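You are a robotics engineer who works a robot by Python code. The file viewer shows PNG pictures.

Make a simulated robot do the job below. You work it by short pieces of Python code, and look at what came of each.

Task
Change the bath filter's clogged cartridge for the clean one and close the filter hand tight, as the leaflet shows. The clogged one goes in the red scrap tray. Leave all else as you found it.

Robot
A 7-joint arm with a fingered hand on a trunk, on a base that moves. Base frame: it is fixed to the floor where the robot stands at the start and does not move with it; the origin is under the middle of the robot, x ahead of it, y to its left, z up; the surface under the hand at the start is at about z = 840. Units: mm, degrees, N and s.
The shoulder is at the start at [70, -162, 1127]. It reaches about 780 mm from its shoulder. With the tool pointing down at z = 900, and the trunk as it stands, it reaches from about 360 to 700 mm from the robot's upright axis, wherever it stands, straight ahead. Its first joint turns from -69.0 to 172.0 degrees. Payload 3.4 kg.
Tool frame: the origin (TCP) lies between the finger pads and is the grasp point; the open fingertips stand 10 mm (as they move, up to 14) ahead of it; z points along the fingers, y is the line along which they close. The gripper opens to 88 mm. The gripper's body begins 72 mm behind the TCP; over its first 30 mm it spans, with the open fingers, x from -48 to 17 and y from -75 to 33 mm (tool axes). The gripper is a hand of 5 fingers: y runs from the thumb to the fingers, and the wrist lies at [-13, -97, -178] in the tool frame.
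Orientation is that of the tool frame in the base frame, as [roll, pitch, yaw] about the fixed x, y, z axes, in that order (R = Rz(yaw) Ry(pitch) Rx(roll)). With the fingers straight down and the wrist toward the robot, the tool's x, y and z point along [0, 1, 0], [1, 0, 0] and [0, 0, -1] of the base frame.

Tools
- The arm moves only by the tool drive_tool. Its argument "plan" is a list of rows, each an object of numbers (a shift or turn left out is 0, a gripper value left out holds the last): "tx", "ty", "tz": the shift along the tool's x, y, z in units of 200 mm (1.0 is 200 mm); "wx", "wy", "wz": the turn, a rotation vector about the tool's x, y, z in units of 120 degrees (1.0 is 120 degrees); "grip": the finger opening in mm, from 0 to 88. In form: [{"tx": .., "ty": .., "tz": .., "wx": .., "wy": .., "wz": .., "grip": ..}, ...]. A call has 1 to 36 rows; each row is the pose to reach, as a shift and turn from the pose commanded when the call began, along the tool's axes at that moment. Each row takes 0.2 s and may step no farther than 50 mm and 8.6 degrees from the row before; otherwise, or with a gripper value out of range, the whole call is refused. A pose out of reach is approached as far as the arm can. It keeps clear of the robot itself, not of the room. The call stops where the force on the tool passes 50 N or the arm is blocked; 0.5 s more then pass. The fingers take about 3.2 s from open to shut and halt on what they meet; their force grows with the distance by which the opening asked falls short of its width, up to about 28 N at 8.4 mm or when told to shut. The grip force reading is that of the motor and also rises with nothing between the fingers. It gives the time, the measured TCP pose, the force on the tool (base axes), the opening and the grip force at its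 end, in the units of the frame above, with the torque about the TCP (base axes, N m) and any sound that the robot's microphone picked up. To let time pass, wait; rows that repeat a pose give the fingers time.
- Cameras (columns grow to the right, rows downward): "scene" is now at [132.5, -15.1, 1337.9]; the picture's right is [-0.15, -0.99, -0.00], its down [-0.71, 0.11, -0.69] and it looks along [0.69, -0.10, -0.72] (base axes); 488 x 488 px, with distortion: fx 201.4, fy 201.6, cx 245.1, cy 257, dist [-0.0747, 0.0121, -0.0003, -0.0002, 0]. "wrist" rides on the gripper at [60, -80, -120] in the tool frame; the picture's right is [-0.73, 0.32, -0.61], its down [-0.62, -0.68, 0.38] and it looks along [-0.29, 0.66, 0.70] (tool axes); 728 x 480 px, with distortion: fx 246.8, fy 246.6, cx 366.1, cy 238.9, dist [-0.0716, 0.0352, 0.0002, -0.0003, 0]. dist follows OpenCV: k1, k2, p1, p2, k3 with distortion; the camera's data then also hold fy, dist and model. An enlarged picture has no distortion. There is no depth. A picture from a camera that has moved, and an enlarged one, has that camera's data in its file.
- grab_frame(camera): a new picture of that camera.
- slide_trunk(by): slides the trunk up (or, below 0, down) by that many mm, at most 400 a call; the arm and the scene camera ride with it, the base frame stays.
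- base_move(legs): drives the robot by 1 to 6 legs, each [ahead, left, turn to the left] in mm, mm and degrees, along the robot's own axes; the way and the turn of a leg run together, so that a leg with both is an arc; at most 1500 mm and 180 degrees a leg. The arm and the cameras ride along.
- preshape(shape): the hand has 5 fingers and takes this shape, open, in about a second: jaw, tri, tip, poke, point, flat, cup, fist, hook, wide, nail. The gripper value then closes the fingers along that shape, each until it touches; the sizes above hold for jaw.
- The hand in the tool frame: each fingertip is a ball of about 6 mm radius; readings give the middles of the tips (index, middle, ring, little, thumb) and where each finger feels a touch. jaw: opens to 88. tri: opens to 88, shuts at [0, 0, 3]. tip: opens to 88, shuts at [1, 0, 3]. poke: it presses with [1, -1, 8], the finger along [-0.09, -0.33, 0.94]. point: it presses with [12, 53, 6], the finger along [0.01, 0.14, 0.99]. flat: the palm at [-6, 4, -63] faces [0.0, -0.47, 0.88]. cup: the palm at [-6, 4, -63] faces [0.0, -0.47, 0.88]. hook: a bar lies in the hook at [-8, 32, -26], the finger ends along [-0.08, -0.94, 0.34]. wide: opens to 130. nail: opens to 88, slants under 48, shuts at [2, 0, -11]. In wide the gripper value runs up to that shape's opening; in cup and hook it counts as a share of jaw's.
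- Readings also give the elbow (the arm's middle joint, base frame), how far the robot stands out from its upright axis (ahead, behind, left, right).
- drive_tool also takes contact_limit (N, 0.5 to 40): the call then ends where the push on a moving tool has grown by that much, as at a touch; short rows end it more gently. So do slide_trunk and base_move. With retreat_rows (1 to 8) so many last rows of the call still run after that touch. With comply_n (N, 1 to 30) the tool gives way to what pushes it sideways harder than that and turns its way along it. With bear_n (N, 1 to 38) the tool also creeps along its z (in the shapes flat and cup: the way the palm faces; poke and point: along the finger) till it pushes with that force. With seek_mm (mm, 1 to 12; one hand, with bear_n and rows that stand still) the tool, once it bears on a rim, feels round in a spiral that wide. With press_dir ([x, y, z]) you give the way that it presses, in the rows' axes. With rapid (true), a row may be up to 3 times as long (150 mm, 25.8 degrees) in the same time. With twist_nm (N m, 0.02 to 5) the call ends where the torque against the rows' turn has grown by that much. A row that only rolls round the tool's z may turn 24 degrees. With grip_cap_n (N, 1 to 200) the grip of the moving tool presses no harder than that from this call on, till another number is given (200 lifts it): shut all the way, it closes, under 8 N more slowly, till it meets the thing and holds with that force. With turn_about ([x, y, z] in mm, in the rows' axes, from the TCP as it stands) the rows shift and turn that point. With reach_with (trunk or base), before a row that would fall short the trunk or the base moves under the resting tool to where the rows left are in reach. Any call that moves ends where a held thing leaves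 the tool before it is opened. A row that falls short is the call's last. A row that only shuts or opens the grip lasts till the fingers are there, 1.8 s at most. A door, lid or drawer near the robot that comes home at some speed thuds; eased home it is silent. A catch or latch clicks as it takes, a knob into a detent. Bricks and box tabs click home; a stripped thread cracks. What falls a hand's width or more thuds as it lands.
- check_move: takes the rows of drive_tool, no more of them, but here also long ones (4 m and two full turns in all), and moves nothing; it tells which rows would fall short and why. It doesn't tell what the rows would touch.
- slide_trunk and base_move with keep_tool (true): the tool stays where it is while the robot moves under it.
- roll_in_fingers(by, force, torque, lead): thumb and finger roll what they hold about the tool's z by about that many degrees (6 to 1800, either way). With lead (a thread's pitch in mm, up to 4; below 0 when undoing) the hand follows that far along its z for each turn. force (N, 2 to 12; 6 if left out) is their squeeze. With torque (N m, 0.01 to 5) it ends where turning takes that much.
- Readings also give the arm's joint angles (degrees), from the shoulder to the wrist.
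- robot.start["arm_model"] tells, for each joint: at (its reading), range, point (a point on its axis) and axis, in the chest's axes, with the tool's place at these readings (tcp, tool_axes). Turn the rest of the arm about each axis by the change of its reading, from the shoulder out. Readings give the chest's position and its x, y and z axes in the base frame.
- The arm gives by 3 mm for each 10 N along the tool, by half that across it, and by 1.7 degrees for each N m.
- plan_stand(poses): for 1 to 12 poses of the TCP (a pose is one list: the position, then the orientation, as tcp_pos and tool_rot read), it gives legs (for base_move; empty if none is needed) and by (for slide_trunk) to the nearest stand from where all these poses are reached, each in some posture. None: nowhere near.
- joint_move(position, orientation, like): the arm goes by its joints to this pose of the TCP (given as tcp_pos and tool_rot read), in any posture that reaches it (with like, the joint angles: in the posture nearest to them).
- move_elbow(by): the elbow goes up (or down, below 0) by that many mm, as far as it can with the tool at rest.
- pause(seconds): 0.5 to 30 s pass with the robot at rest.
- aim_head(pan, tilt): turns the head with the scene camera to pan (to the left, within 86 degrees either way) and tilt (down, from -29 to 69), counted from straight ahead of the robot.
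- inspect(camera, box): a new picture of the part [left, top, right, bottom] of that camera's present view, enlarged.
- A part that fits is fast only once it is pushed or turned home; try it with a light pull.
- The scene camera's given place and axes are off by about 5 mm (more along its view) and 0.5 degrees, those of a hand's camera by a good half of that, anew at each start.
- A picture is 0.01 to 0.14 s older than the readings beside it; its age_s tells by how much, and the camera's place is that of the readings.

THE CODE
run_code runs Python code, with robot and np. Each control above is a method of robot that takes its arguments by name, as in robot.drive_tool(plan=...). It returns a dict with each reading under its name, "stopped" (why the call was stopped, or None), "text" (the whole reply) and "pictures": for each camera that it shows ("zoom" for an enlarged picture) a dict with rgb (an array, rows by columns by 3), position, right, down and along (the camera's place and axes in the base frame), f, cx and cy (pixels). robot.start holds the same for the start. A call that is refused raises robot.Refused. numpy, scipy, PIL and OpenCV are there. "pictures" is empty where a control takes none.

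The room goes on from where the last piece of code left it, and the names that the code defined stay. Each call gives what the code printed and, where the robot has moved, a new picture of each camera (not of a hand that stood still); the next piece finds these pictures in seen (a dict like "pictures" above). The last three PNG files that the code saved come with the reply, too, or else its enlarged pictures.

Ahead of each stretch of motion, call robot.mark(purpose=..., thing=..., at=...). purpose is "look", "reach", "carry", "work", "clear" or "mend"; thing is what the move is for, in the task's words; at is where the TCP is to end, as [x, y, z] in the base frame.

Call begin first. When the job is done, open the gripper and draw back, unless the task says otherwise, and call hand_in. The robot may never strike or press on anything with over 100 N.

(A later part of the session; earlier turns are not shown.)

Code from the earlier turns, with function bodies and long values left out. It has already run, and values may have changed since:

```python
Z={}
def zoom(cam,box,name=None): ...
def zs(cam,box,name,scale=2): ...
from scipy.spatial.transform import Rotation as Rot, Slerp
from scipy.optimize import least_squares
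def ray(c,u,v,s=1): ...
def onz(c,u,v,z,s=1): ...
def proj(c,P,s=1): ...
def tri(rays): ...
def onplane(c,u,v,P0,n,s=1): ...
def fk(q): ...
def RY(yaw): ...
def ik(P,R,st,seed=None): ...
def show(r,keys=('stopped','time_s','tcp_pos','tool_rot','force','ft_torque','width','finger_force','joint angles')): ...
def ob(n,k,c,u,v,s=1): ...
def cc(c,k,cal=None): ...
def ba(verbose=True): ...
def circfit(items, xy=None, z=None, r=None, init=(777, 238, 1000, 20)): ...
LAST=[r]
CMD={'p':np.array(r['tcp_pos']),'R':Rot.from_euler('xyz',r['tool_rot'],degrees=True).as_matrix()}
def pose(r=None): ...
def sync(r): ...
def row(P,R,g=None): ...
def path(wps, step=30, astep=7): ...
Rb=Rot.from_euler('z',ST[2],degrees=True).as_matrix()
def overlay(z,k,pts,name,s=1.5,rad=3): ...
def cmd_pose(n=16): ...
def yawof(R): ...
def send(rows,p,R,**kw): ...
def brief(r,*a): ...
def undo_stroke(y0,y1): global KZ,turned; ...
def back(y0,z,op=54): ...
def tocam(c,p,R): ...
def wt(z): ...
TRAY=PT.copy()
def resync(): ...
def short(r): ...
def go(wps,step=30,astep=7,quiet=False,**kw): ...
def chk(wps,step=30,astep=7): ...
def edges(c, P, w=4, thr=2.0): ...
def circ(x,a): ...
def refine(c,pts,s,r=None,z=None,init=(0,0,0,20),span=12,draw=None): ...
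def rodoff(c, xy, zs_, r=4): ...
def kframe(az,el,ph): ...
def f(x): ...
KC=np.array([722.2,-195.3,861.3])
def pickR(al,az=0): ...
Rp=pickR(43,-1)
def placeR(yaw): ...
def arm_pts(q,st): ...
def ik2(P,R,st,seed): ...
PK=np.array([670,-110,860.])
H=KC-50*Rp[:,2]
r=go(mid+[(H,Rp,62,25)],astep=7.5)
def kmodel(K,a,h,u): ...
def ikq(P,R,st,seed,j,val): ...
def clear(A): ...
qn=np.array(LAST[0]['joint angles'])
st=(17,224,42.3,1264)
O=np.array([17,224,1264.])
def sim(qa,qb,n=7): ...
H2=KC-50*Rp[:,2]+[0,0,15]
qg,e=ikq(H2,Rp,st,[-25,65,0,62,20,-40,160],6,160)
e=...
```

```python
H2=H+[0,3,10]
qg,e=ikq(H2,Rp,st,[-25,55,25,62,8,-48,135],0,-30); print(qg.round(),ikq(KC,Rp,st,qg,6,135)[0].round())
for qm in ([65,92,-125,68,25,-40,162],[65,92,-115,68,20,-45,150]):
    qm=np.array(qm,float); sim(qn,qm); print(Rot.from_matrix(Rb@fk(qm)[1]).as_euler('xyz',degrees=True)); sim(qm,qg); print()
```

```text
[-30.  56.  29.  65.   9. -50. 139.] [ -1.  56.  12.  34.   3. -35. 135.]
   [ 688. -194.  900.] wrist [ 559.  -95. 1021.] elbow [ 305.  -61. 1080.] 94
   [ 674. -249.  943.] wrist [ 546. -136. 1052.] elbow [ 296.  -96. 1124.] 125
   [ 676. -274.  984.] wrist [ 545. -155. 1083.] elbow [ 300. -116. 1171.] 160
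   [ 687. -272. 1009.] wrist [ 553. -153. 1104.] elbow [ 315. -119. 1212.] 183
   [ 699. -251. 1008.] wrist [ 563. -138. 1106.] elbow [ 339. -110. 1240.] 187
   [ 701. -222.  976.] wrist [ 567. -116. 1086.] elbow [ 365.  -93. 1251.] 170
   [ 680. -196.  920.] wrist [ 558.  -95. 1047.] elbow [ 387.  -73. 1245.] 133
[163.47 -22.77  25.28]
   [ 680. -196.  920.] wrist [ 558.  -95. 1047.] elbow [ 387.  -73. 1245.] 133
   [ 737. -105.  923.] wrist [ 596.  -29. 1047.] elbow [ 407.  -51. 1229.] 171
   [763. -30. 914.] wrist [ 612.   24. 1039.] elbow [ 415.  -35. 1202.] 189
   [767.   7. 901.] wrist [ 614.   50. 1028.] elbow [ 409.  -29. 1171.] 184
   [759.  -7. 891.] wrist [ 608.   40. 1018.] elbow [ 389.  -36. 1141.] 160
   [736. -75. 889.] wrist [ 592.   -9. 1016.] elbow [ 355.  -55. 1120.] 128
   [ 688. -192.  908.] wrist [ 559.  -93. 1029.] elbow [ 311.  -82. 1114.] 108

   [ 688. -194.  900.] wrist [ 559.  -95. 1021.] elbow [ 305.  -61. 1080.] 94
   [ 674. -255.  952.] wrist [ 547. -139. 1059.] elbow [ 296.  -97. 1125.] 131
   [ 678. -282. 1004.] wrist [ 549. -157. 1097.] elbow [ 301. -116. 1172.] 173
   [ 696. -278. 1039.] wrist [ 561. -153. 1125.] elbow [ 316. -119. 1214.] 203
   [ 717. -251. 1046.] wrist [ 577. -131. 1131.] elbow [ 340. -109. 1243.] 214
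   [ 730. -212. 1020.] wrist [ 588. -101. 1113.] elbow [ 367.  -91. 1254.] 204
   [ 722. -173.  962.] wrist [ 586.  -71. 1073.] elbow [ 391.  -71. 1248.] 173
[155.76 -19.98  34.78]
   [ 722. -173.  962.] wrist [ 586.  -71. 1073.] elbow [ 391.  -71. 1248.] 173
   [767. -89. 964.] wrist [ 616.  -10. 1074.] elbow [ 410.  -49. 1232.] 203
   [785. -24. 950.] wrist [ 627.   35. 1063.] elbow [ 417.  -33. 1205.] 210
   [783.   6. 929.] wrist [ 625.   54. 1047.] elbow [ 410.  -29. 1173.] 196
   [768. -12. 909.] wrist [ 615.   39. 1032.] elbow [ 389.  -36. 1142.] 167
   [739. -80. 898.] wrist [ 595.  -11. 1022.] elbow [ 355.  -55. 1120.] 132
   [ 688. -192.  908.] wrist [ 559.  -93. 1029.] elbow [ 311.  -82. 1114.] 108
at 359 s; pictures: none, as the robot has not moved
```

```python
qm=np.array([65,92,-121,68,24,-42,158.])
Pm=Rb@fk(qm)[0]+O; Em=Rot.from_matrix(Rb@fk(qm)[1]).as_euler('xyz',degrees=True)
H2=H+[12,8,45]
qg,e=ikq(H2,Rp,st,[-40,65,20,62,20,-48,150],6,150); print(qg.round(),e); sim(qm,qg,9)
T=np.array([Rb@fk(qm+(qg-qm)*t)[0]+O for t in np.linspace(0,1,21)]); assert T[:,2].min()>912
robot.mark(purpose='mend',thing='star knob of the bath filter',at=H2.tolist())
r=robot.joint_move(position=Pm.tolist(),orientation=Em.tolist(),like=qm.tolist()); LAST[0]=r; show(r)
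qm2=np.array(r['joint angles']); sim(qm2,qg,9)
T=np.array([Rb@fk(qm2+(qg-qm2)*t)[0]+O for t in np.linspace(0,1,21)]); assert T[:,2].min()>912
r=robot.joint_move(position=H2.tolist(),orientation=Rot.from_matrix(Rp).as_euler('xyz',degrees=True).tolist(),like=qg.tolist()); LAST[0]=r; show(r)
resync(); print(CMD['p'])
chk([(KC-30*Rp[:,2],Rp,62,15),(KC+2*Rp[:,2],Rp,62,8),(KC+[-5,5,20],Rp,0,8),(PK+[0,0,25],placeR(85)),(PK-[0,0,5],placeR(85))],astep=7)
```

```text
[-44.  68.  27.  68.  20. -51. 150.] 1.1076944371867511e-10
   [ 697. -186.  934.] wrist [ 570.  -85. 1056.] elbow [ 389.  -72. 1246.] 148
   [ 726. -140.  937.] wrist [ 590.  -50. 1058.] elbow [ 400.  -60. 1239.] 168
   [743. -98. 931.] wrist [ 601.  -20. 1054.] elbow [ 406.  -51. 1227.] 180
   [749. -67. 921.] wrist [ 605.    2. 1046.] elbow [ 407.  -47. 1211.] 183
   [748. -52. 910.] wrist [ 605.   12. 1038.] elbow [ 402.  -47. 1195.] 178
   [742. -57. 903.] wrist [ 601.    8. 1034.] elbow [ 392.  -54. 1180.] 167
   [732. -82. 903.] wrist [ 594.  -11. 1034.] elbow [ 376.  -65. 1170.] 154
   [ 718. -126.  915.] wrist [ 584.  -44. 1043.] elbow [ 355.  -81. 1166.] 145
   [ 700. -187.  943.] wrist [ 571.  -88. 1064.] elbow [ 332.  -99. 1171.] 149
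Traceback (most recent call last):
  File "code77", line 6, in <module>
    T=np.array([Rb@fk(qm+(qg-qm)*t)[0]+O for t in np.linspace(0,1,21)]); assert T[:,2].min()>912
                                                                                ^^^^^^^^^^^^^^^^
AssertionError
at 359 s; pictures: none, as the robot has not moved
```

```python
robot.mark(purpose='mend',thing='star knob of the bath filter',at=H2.tolist())
r=robot.joint_move(position=Pm.tolist(),orientation=Em.tolist(),like=qm.tolist()); LAST[0]=r; show(r)
qm2=np.array(r['joint angles'])
T=np.array([Rb@fk(qm2+(qg-qm2)*t)[0]+O for t in np.linspace(0,1,21)]); assert T[:,2].min()>892,T
r=robot.joint_move(position=H2.tolist(),orientation=Rot.from_matrix(Rp).as_euler('xyz',degrees=True).tolist(),like=qg.tolist()); LAST[0]=r; show(r)
resync(); print(CMD['p'])
chk([(KC-30*Rp[:,2],Rp,62,15),(KC+2*Rp[:,2],Rp,62,8),(KC+[-5,5,20],Rp,0,8),(PK+[0,0,25],placeR(85)),(PK-[0,0,5],placeR(85))],astep=7)
```

```text
{'stopped': None, 'time_s': 362.0, 'tcp_pos': [698.9, -185.6, 935.5], 'tool_rot': [161.1, -22.8, 27.8], 'force': [-0.2, 0.2, 0.3], 'ft_torque': [-0.02, -0.02, -0.01], 'width': 63.8, 'finger_force': 0.1, 'joint angles': [66.6, 92.3, -122.1, 68.4, 23.6, -42.7, 157.9]}
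{'stopped': None, 'time_s': 365.9, 'tcp_pos': [700.8, -185.6, 942.5], 'tool_rot': [-179.7, -43.0, -0.9], 'force': [-0.4, -0.9, 0.3], 'ft_torque': [0.0, 0.0, 0.01], 'width': 63.8, 'finger_force': 0.1, 'joint angles': [-39.9, 64.5, 29.3, 68.8, 17.0, -52.8, 144.9]}
[ 700.39 -186.87  942.65]
29 every row is in reach
at 366 s; pictures: scene, wrist
```

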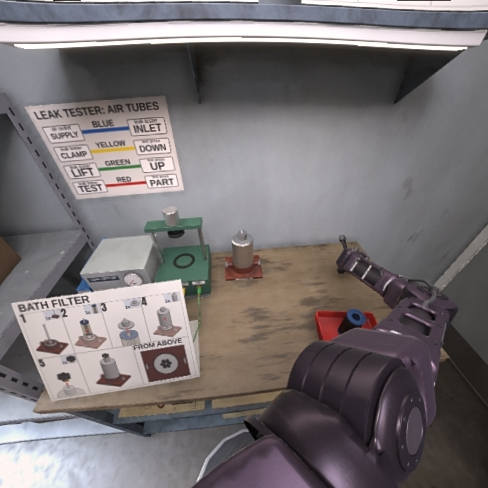

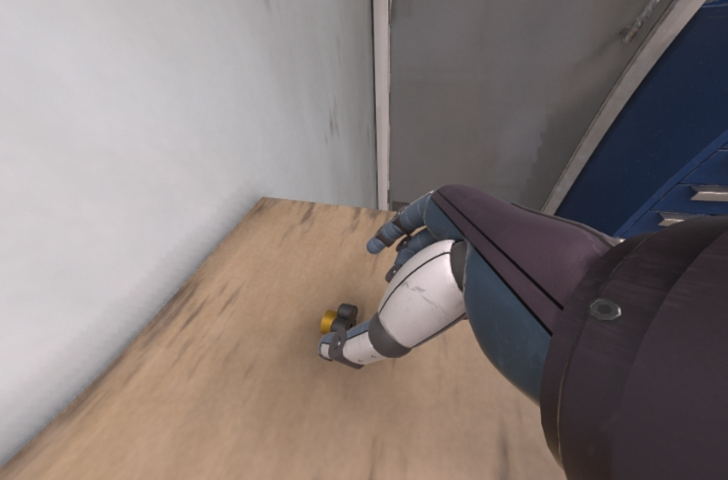

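```python
KC=np.array([722.6,-192.1,861.8])
robot.mark(purpose='mend',thing='star knob of the bath filter',at=(KC-3*Rp[:,2]).tolist())
r=go([(KC-30*Rp[:,2]+[5,0,8],Rp,58,18),(KC-12*Rp[:,2],Rp,58,7)]); print(r['fingertips'],r['elbow'])
zs('wrist',[300,240,402,335],'a',1.5);
```

```text
{'stopped': None, 'time_s': 367.8, 'tcp_pos': [716.1, -191.7, 870.9], 'tool_rot': [-179.9, -43.0, -0.8], 'force': [-0.7, 0.0, 0.0], 'ft_torque': [0.0, 0.04, 0.01], 'width': 61.3, 'finger_force': 0.0, 'joint angles': [-11.8, 59.3, 8.7, 45.0, 8.4, -40.0, 142.8]}
  + {"joints allow a turn about the tool's z of": [30.0, -40.0]}
[[0.2, 35.1, 3.7], [-7.8, -3.4, -40.1], [-21.4, -6.4, -46.0], [-31.6, -7.0, -51.7], [0.0, -35.5, 2.6]] [354.6, -44.9, 1109.5]
at 368 s; pictures: scene, wrist, a.png
```

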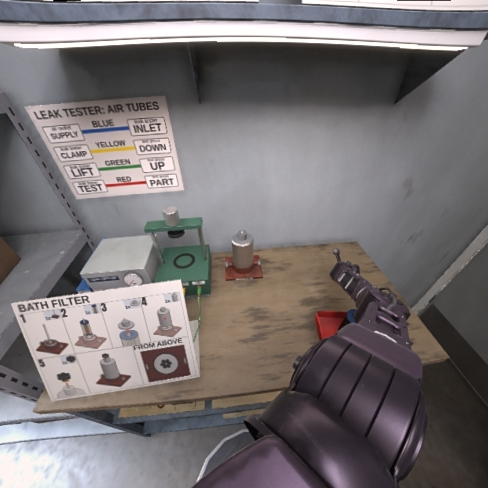

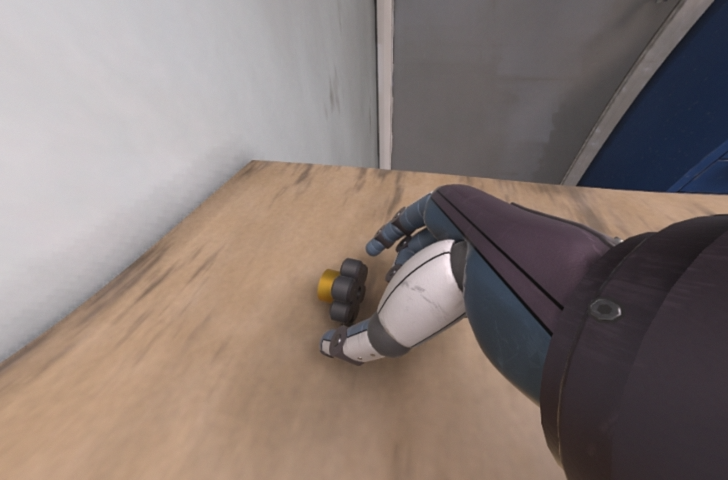

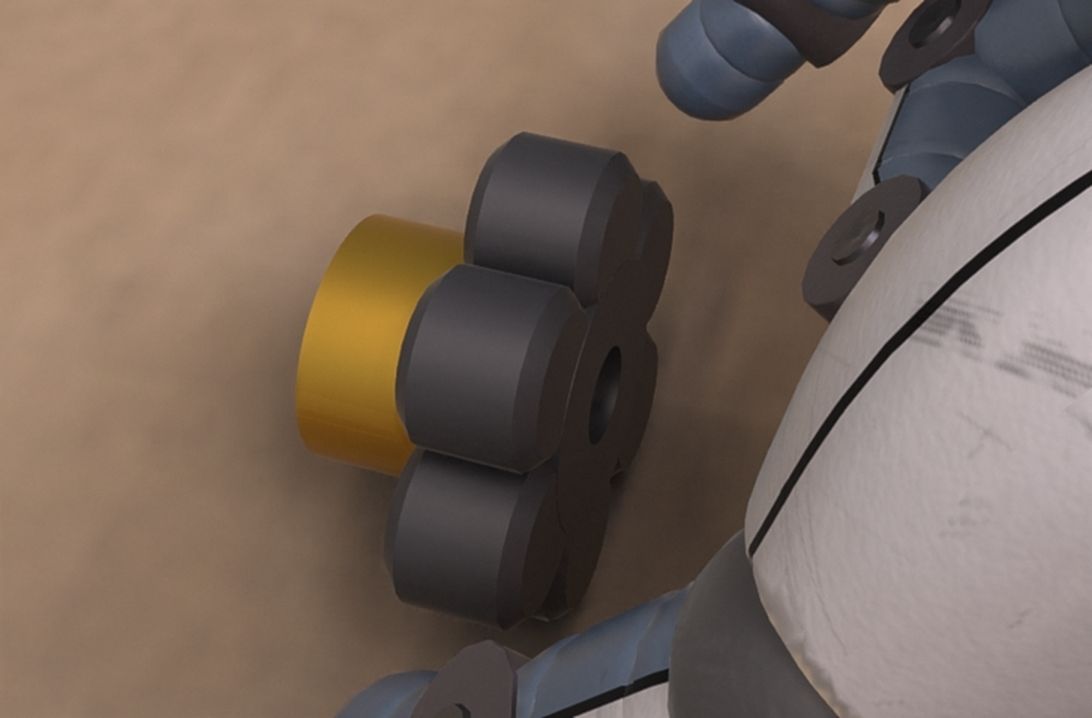

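```python
z=Z['a']; c=wt(z); o_,d_=ray(c,605,395,1.5)
a_t=Rp.T@np.array([np.cos(np.radians(-1)),np.sin(np.radians(-1)),0])
for zz in (860,861.5,863):
    # commanded pose as reference
    ow=CMD['p']+Rp@o_; dw=Rp@d_; t=(zz-ow[2])/dw[2]; K=o_+t*d_; print(zz,'mid in tool',K+5.8*a_t,'base',CMD['p']+Rp@(K+5.8*a_t))
# size-based fit from outline points
outl=[(524,131),(485,170),(465,240),(622,153),(672,205),(657,370),(565,612),(503,629),(398,598),(385,545),(396,390),(455,266)]
hubp=[(378,214),(325,275),(297,390),(306,448)]
from scipy.spatial import ConvexHull
def sd(poly,p):
    h=ConvexHull(poly); return (h.equations[:,:2]@np.array(p).T+h.equations[:,2:]).max(0)
tt=np.radians(np.arange(0,360,10))
def sil(c,K,a,h,u,s):
    L=[]
    for k in range(6):
        b=np.radians(60*k); ctr=K+15*(np.cos(b)*h+np.sin(b)*u); ring=np.outer(np.cos(tt),h)+np.outer(np.sin(tt),u)
        L.append(proj(c,np.concatenate([ctr+dep*a+rr*ring for dep,rr in((0,5.8),(1.2,7),(10.6,7),(11.8,5.8))]),s))
    return L,proj(c,np.concatenate([K+dep*a+10.6*ring for dep in (11,24)]),s)
def f(x):
    a,h,u=[Rp.T@v for v in kframe(x[3],0,0)]; L,Hb=sil(c,x[:3],a,h,u,1.5)
    return np.r_[np.min([sd(l,outl) for l in L],0),sd(Hb,hubp),proj(c,x[:3],1.5)[0]-[605,395]]
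o=least_squares(f,np.r_[K,0.],diff_step=None,x_scale=[1,1,1,.02]); print(o.x[:3]+5.8*a_t,np.degrees(o.x[3]),o.fun)
```

```text
860 mid in tool [-1.83  0.17 12.75] base [ 721.77 -192.25  860.  ]
861.5 mid in tool [-1.12 -0.7  11.36] base [ 721.36 -191.37  861.5 ]
863 mid in tool [-0.42 -1.57  9.97] base [ 720.94 -190.5   863.  ]
[-1.46 -0.14 12.23] 0.6314423570472996 [ 0.19 -3.61  0.49 -1.43 -0.75  0.05 -2.78 -0.08 -0.66 -1.36 -0.94  1.12  3.52  0.54  0.74  4.97 -1.   -1.02]
at 368 s; pictures: none, as the robot has not moved
```

```python
Pg=CMD['p']+Rp@np.array([-1.3,-0.3,8.8])
r=go([(Pg,Rp,54,3.2)]); print(r['fingertips'])
zs('wrist',[300,240,402,335],'b',1.5)
print(proj(wt(Z['b']),np.array([0.2,0,3])-5.8*a_t,1.5))
```

```text
{'stopped': None, 'time_s': 369.5, 'tcp_pos': [718.9, -192.0, 864.1], 'tool_rot': [-179.9, -43.0, -0.8], 'force': [0.6, 0.4, 0.4], 'ft_torque': [-0.03, 0.0, -0.05], 'width': 55.2, 'finger_force': 0.1, 'joint angles': [-6.8, 58.3, 6.5, 39.7, 7.0, -37.2, 141.4]}
  + {"joints allow a turn about the tool's z of": [30.0, -30.0]}
[[-0.6, 33.4, 2.6], [-7.8, -3.4, -40.1], [-21.0, -6.2, -47.0], [-31.6, -7.0, -51.7], [0.3, -34.4, 3.6]]
[[654.9 355.8]]
at 370 s; pictures: scene, wrist, b.png
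```

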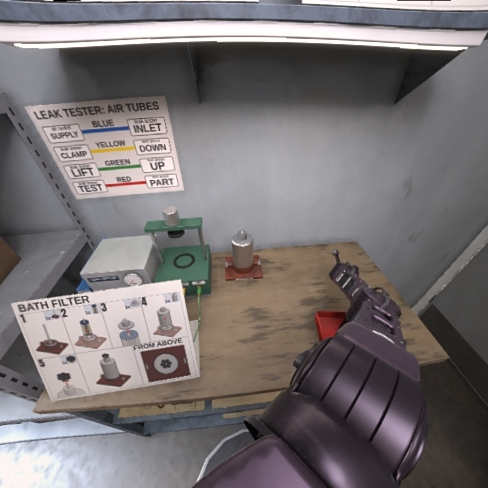

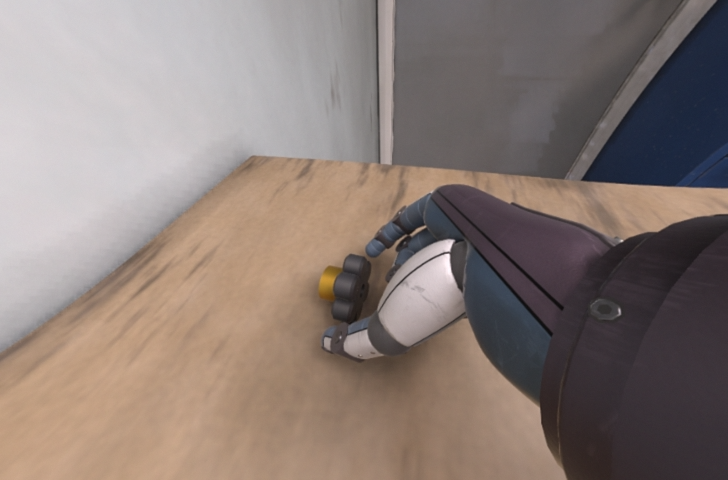

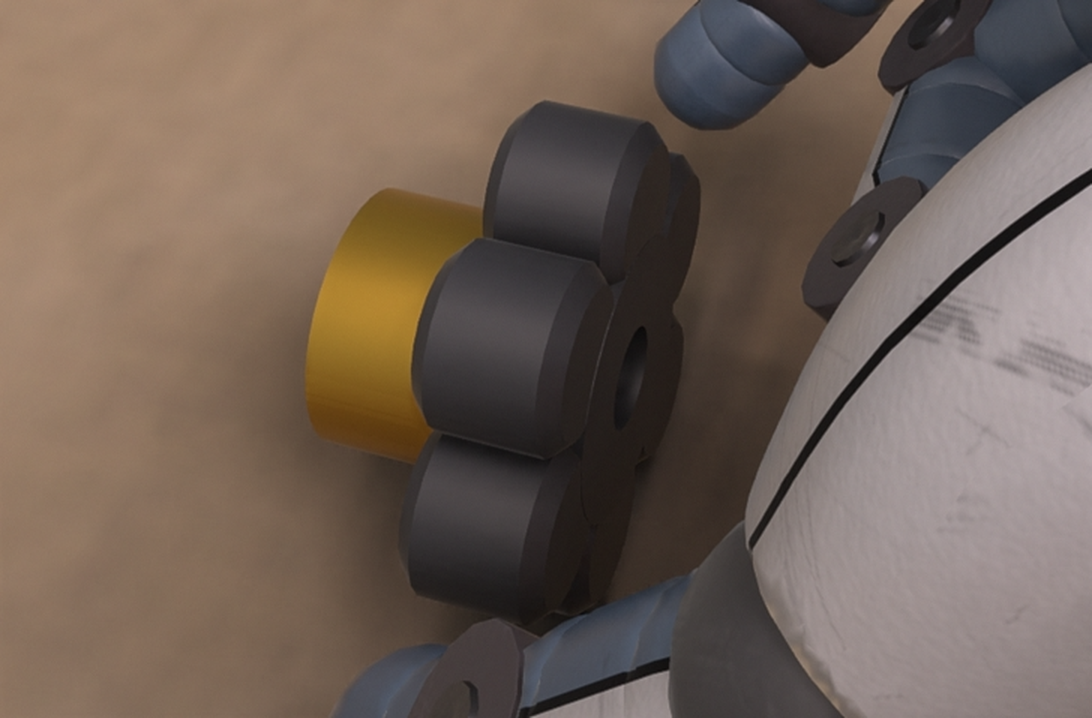

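```python
z=Z['b']; c=wt(z)
def kfit(c,outl,hubp,ctr,K,Rref):
    def f(x):
        a,h,u=[Rref.T@v for v in kframe(x[3],0,0)]; L,Hb=sil(c,x[:3],a,h,u,1.5)
        return np.r_[np.min([sd(l,outl) for l in L],0),sd(Hb,hubp),proj(c,x[:3],1.5)[0]-ctr]
    o=least_squares(f,np.r_[K,0.],x_scale=[1,1,1,.02]); return o.x[:3]+5.8*a_t,np.degrees(o.x[3]),np.std(o.fun)
m=kfit(c,[(544,99),(505,135),(483,210),(647,122),(700,185),(684,350),(594,606),(527,624),(412,591),(399,535),(412,365),(474,240)],[(387,187),(335,250),(305,375),(314,432)],(631,377),K,Rp); print(m)
d=m[0]-[0.2,0,3]; Pg=CMD['p']+Rp@d; print(Rp@d)
r=go([(Pg,Rp,54,1.5)]); print(r['fingertips'])
zs('wrist',[300,240,402,335],'b',1.5);
```

```text
(array([ 1.42, -2.84,  3.43]), np.float64(0.7535309447084957), np.float64(1.899235134590483))
[1.23 2.82 0.52]
{'stopped': None, 'time_s': 370.4, 'tcp_pos': [721.5, -188.2, 863.1], 'tool_rot': [-179.9, -43.0, -0.8], 'force': [0.9, -0.6, 0.1], 'ft_torque': [0.01, 0.01, 0.03], 'width': 55.2, 'finger_force': 0.1, 'joint angles': [-5.8, 58.1, 6.2, 39.5, 6.5, -37.5, 141.3]}
  + {"joints allow a turn about the tool's z of": [30.0, -30.0]}
[[-0.6, 33.4, 2.6], [-7.8, -3.4, -40.1], [-21.0, -6.2, -47.0], [-31.6, -7.0, -51.7], [0.3, -34.4, 3.6]]
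at 370 s; pictures: scene, wrist, b.png
```

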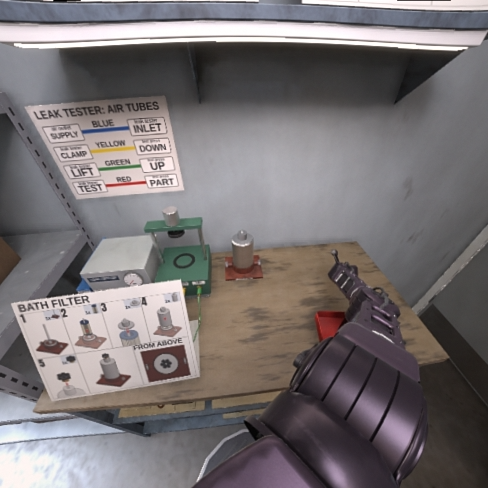

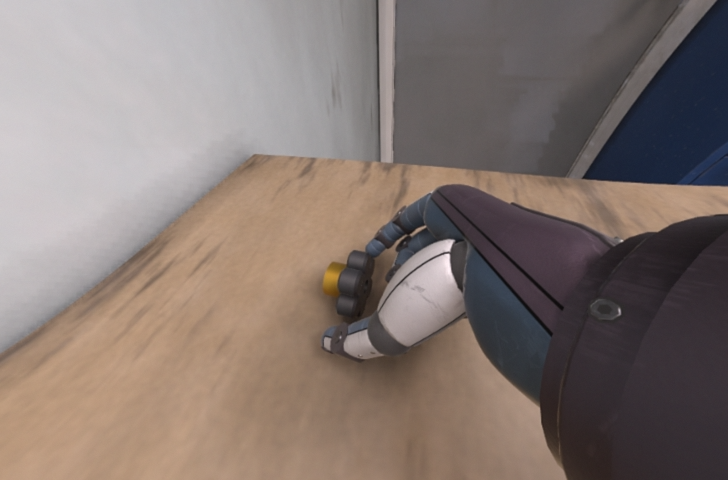

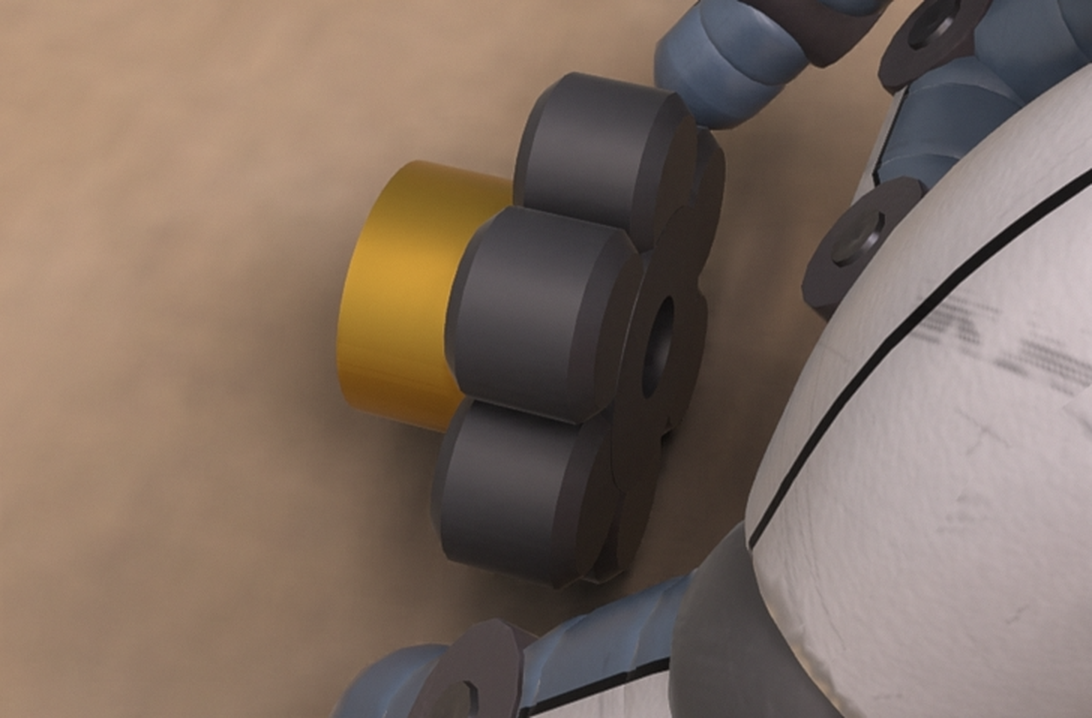

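```python
r=go([(CMD['p'],None,0)],grip_cap_n=4); print(r['fingertips'])
zs('wrist',[290,225,420,365],'a',1.5);
```

```text
{'stopped': None, 'time_s': 371.8, 'tcp_pos': [721.4, -188.4, 863.1], 'tool_rot': [-179.9, -43.0, -0.8], 'force': [-0.3, -0.3, -1.0], 'ft_torque': [0.03, 0.01, 0.0], 'width': 39.0, 'finger_force': 3.8, 'joint angles': [-5.8, 58.1, 6.2, 39.5, 6.5, -37.5, 141.3]}
  + {'mean force': [-0.03, -0.32, 0.12], 'touch': [[-0.2, 19.0, 4.5], None, None, None, [0.1, -22.5, 3.3]], "joints allow a turn about the tool's z of": [30.0, -30.0]}
[[0.1, 23.9, 3.0], [-7.1, -3.4, -43.1], [-20.8, -6.3, -49.5], [-29.9, -7.0, -54.3], [0.0, -27.5, 1.5]]
at 372 s; pictures: scene, wrist, a.png
```

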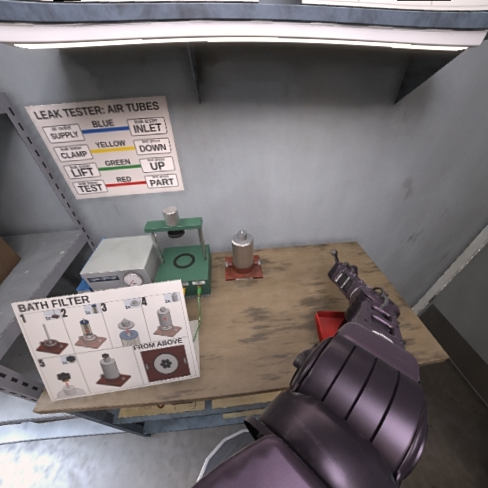

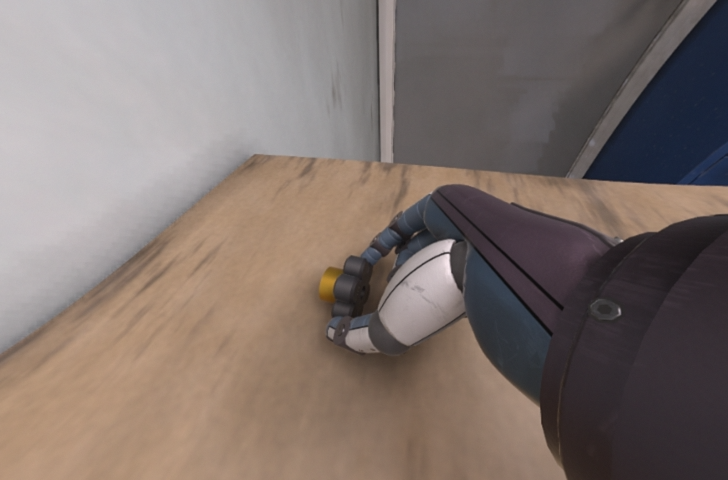

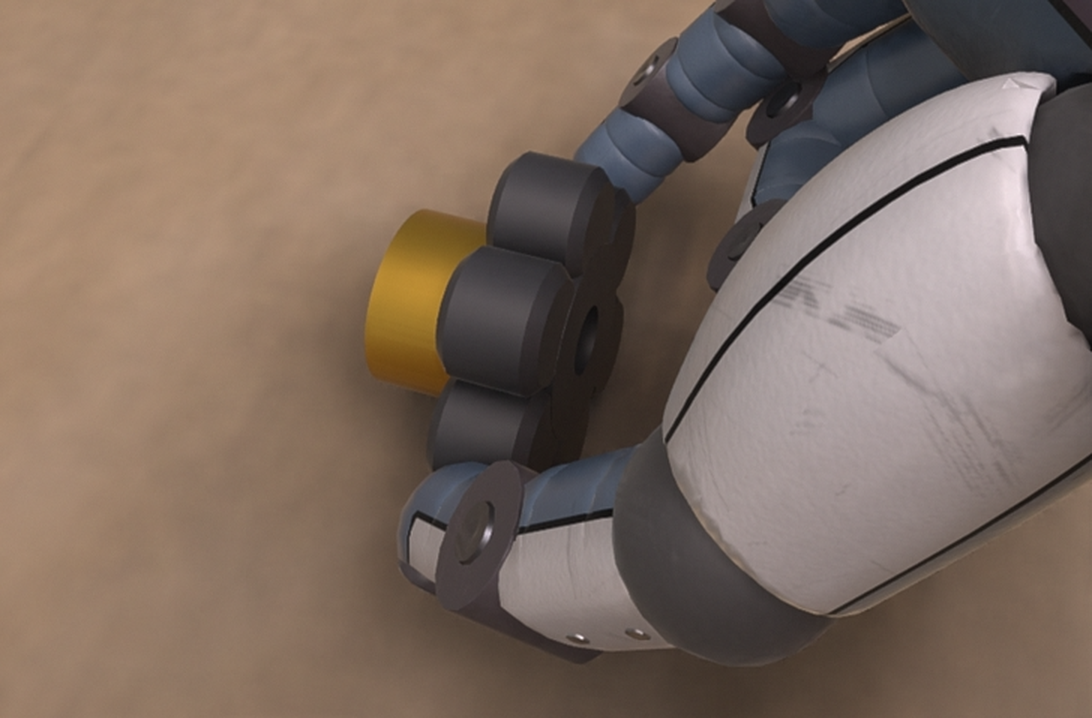

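```python
zk5=Z['a']
robot.mark(purpose='mend',thing='star knob of the bath filter',at=PK.tolist())
r=go([(CMD['p']+[0,0,12],None,0,4)]); print(r['fingertips'])
zs('wrist',[290,225,420,365],'a',1.5)
HP=np.array([[x,y,z] for x in (-48,20) for y,z in [(-75,-102),(33,-72),(35,-30),(-57,-60)]]+[[60+a,-80+b,-120+c] for a in(-16,16) for b in (-16,16) for c in (-16,16)]+[[a,b,c] for a in (-8,8) for b in (-35,32) for c in (0,7)]+[[-13+a,-97+b,-178] for a,b in [(45,0),(-45,0),(0,-45)]])
rv=Rot.from_matrix(Rp.T@placeR(80)).as_rotvec(); print(np.degrees(np.linalg.norm(rv)))
print([round((HP@(Rp@Rot.from_rotvec(rv*t).as_matrix()).T)[:,2].min()) for t in np.linspace(0,1,9)])
```

```text
{'stopped': None, 'time_s': 372.9, 'tcp_pos': [722.1, -188.8, 876.8], 'tool_rot': [-179.9, -43.0, -0.8], 'force': [-0.1, -0.4, -1.2], 'ft_torque': [-0.03, 0.0, 0.03], 'width': 38.9, 'finger_force': 4.2, 'joint angles': [-10.0, 59.6, 8.4, 44.3, 8.6, -40.3, 141.3]}
  + {'touch': [[-1.1, 19.8, 4.1], None, None, None, [0.5, -22.8, 2.5]], "joints allow a turn about the tool's z of": [30.0, -40.0]}
[[0.1, 23.9, 3.0], [-6.9, -3.4, -45.4], [-21.5, -5.1, -51.9], [-31.3, -6.4, -57.2], [0.0, -27.5, 1.5]]
114.9471923139643
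[-11, -15, -17, -18, -17, -18, -17, -15, -11]
at 373 s; pictures: scene, wrist, a.png
```

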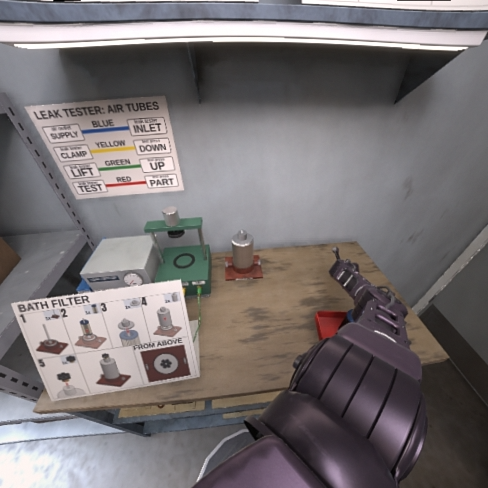

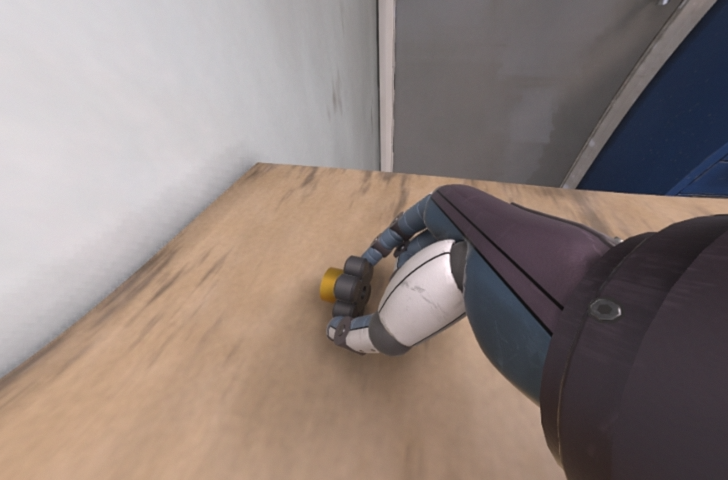

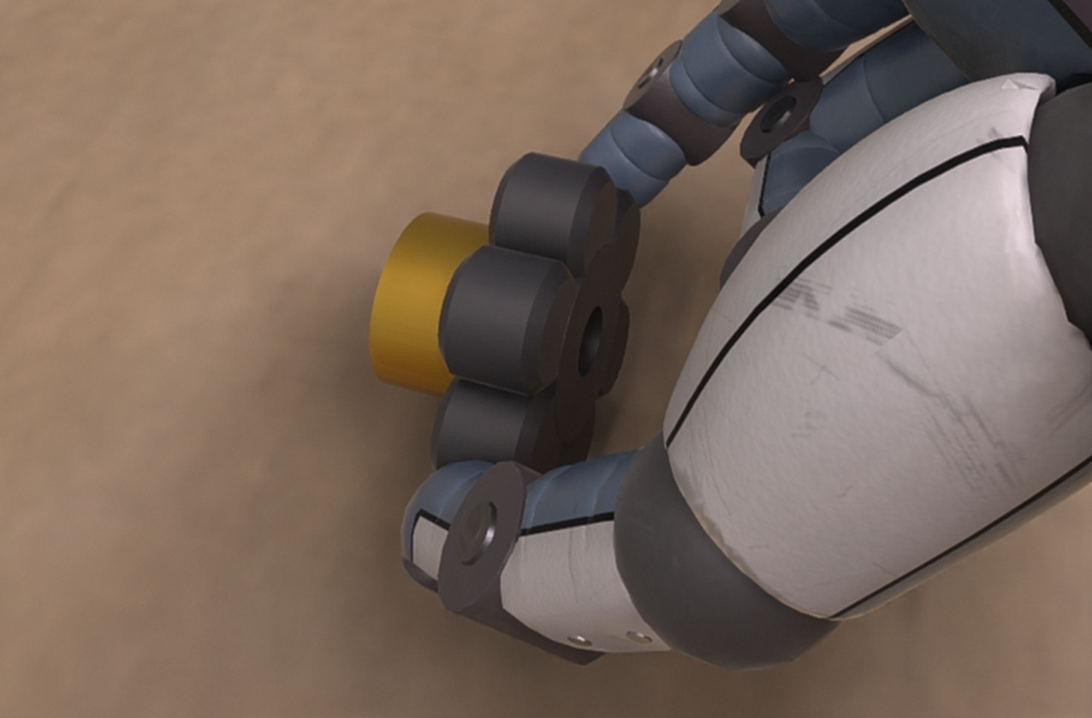

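```python
PK=np.array([655,-30,860.]); Rq=pickR(43-88.5,85)
robot.mark(purpose='mend',thing='star knob of the bath filter',at=PK.tolist())
chk([(CMD['p']+[-2,4,6],None,0,6),(PK+[0,0,22],Rq,0,10),(PK+[0,0,-4],Rq,0,5)],astep=6)
r=go([(CMD['p']+[-2,4,6],None,0,6),(PK+[0,0,22],Rq,0,10),(PK+[0,0,12],Rq,0,5)],astep=6); print(r['fingertips'],r['elbow'])
zs('wrist',[290,225,420,365],'a',1.5); zs('scene',[270,250,350,330],'b',2);
```

```text
28 every row is in reach
{'stopped': None, 'time_s': 378.1, 'tcp_pos': [653.0, -29.0, 872.6], 'tool_rot': [179.9, 45.3, 84.8], 'force': [0.1, -0.1, -0.2], 'ft_torque': [0.0, -0.01, -0.01], 'width': 38.9, 'finger_force': 3.6, 'joint angles': [1.0, 69.0, -29.0, 80.8, 12.4, -75.8, 56.7]}
  + {'touch': [[-1.1, 19.1, 3.8], None, None, None, [-0.3, -22.7, 2.6]], "joints allow a turn about the tool's z of": [10.0, -100.0]}
[[0.1, 23.9, 3.0], [-6.9, -3.4, -45.4], [-21.5, -5.1, -51.9], [-31.3, -6.4, -57.2], [0.0, -27.5, 1.5]] [385.5, -35.7, 1142.0]
at 378 s; pictures: scene, wrist, a.png, b.png
```

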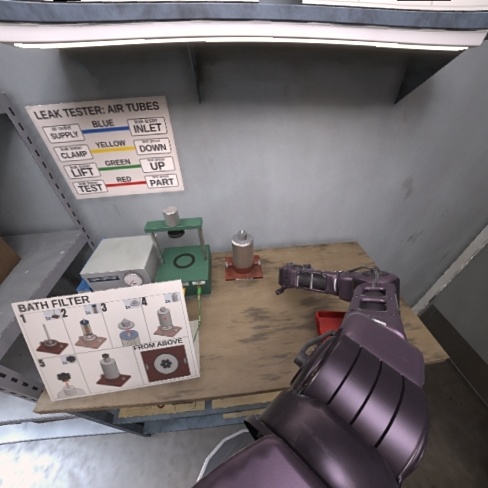

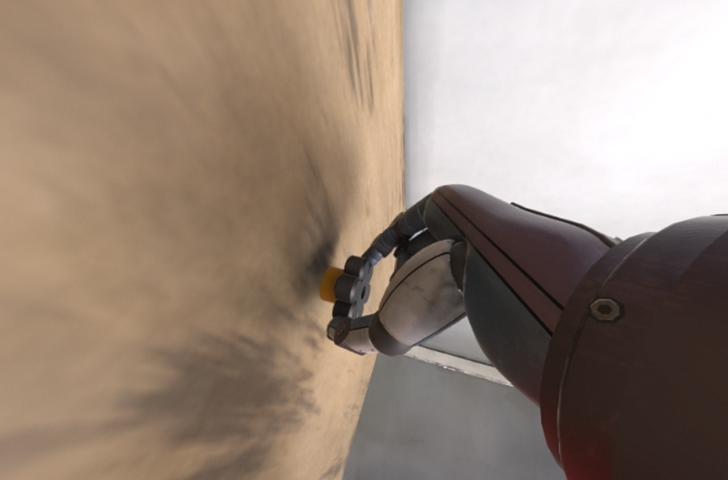

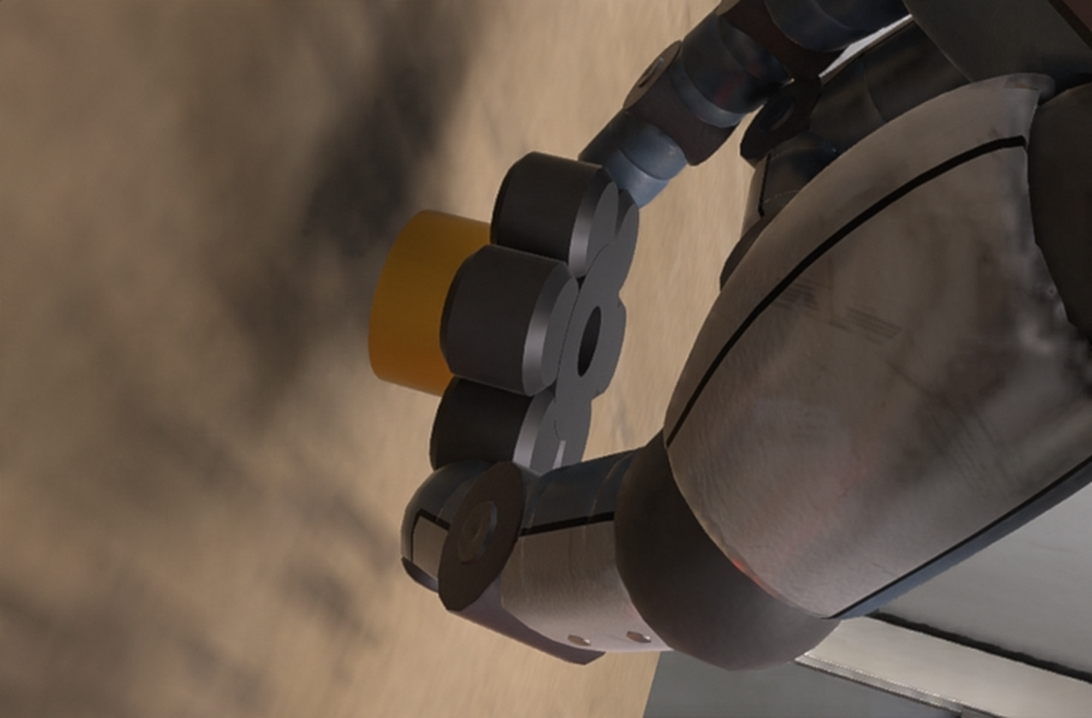

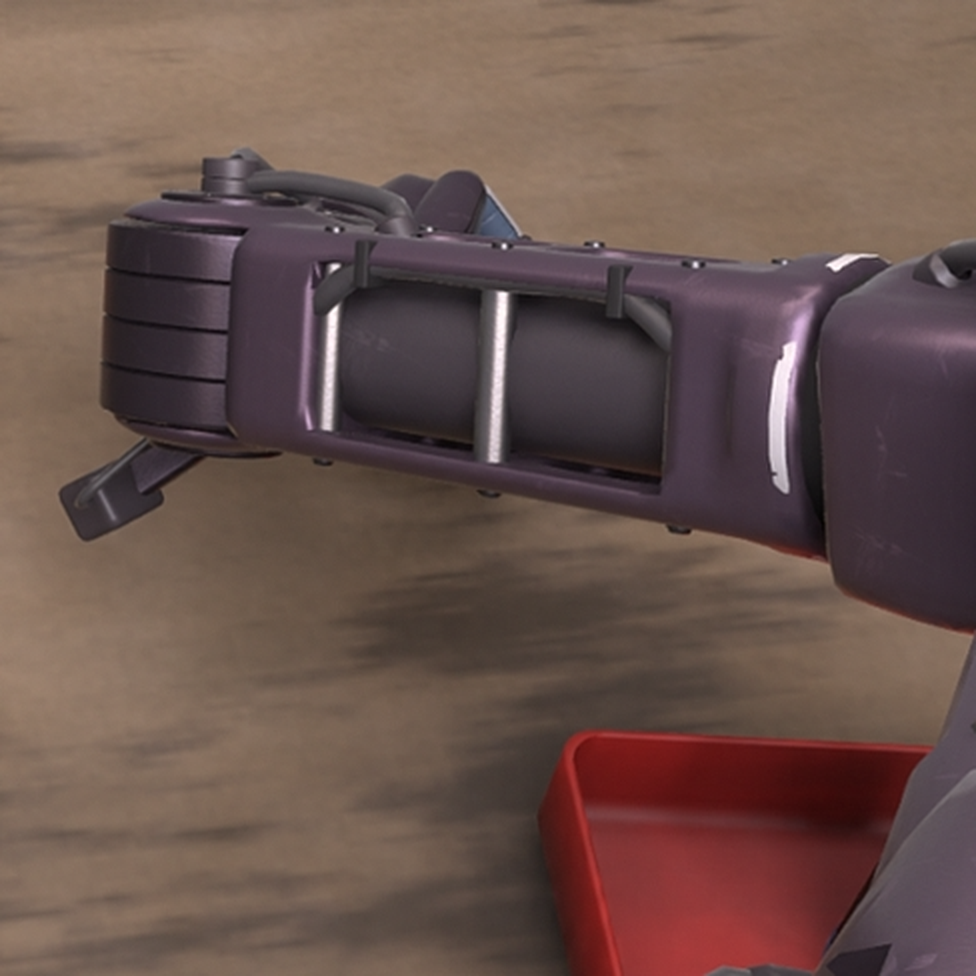

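```python
r=go([(PK+[0,0,-1.5],pickR(43-89.5,85),0,1.5)],contact_limit=1.8); print(CMD['p'])
zs('wrist',[290,225,420,365],'a',1.5)
if CMD['p'][2]<864.5:
    r=go([(CMD['p'],None,58)])
    zs('wrist',[290,225,420,365],'b',1.5)
```

```text
{'stopped': "stopped in row 9: the force on the tool changed by as much as was asked; the commanded pose now lies on the row's line, as far along as the tool got", 'time_s': 380.6, 'tcp_pos': [652.1, -28.1, 862.1], 'tool_rot': [179.9, 46.0, 84.9], 'force': [0.0, 0.2, 0.9], 'ft_torque': [0.0, -0.02, -0.04], 'width': 38.8, 'finger_force': 4.5, 'joint angles': [2.4, 66.7, -29.9, 78.4, 10.3, -75.5, 56.1]}
  + {'touch': [[-1.1, 21.1, 3.8], None, None, None, [0.2, -23.1, 2.5]], "joints allow a turn about the tool's z of": [10.0, -100.0], 'stopped in row 9': "the force on the tool changed by as much as was asked; the commanded pose now lies on the row's line, as far along as the tool got"}
[654.89 -29.73 860.48]
{'stopped': None, 'time_s': 381.9, 'tcp_pos': [652.1, -28.3, 862.0], 'tool_rot': [-180.0, 46.1, 84.8], 'force': [0.3, -0.4, -0.5], 'ft_torque': [-0.02, 0.0, 0.03], 'width': 59.2, 'finger_force': 0.0, 'joint angles': [2.4, 66.7, -29.9, 78.4, 10.3, -75.5, 56.1]}
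  + {'mean force': [0.0, 0.0, 0.2], "joints allow a turn about the tool's z of": [10.0, -100.0]}
at 382 s; pictures: scene, wrist, a.png, b.png
```

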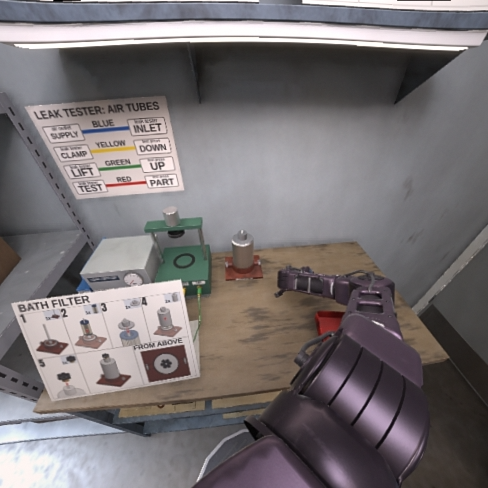

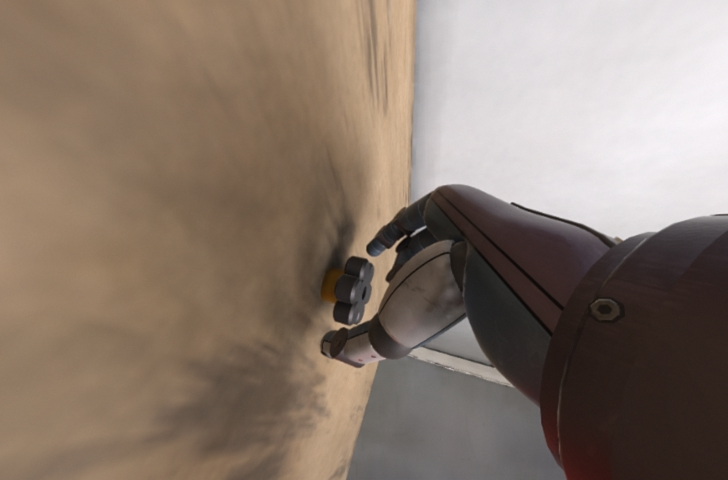

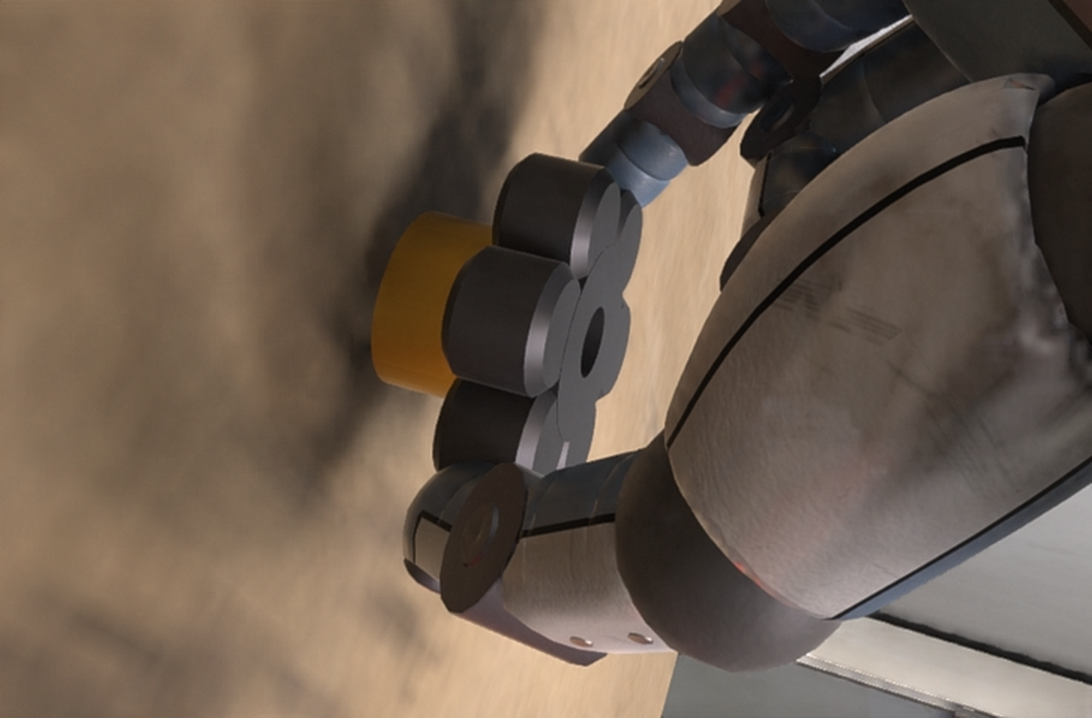

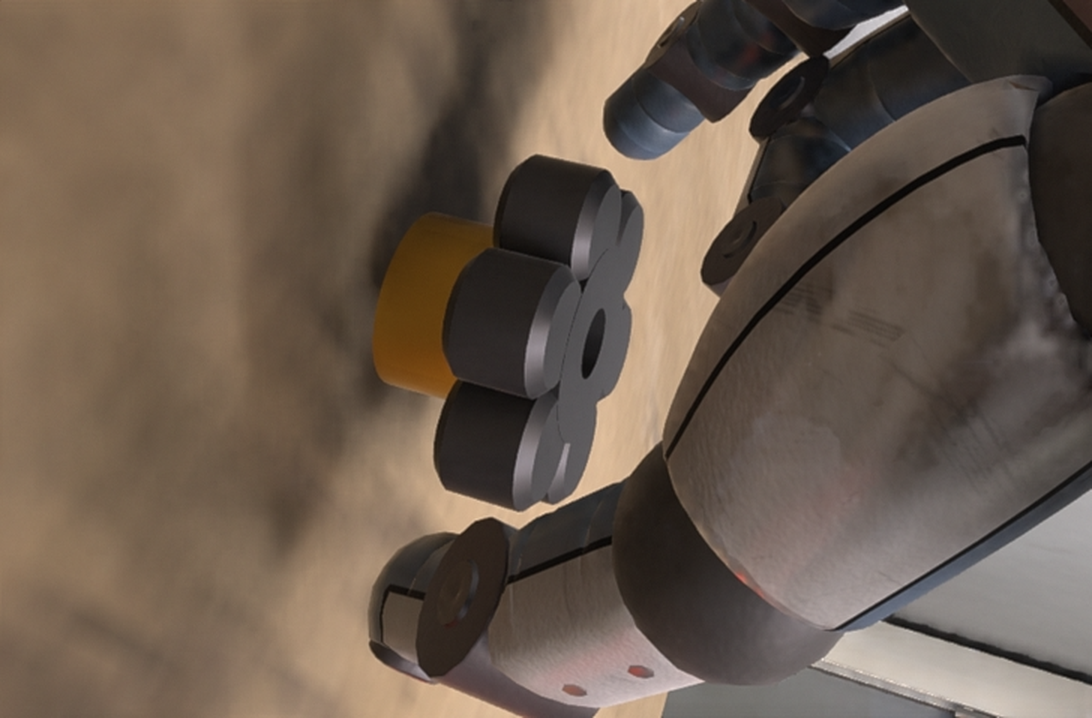

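```python
PK2=np.array([651.5,-31.0])
robot.mark(purpose='reach',thing='star knob of the bath filter',at=[*PK2,863])
r=go([(CMD['p']+[0,2,14],pickR(-40,88),60,7),([*PK2,892],115,62,6)],astep=7,quiet=True)
r=robot.preshape(shape='tri'); LAST[0]=r; show(r)
zs('wrist',[280,240,400,345],'a',1.5);
```

```text
{'stopped': None, 'time_s': 385.7, 'tcp_pos': [651.3, -30.0, 893.0], 'tool_rot': [180.0, 0.0, 115.1], 'force': [0.5, -0.4, -0.7], 'ft_torque': [-0.01, 0.01, 0.0], 'width': 85.0, 'finger_force': 0.1, 'joint angles': [20.8, 94.5, -78.3, 71.5, 14.2, 12.9, 91.6]}
at 386 s; pictures: scene, wrist, a.png
```

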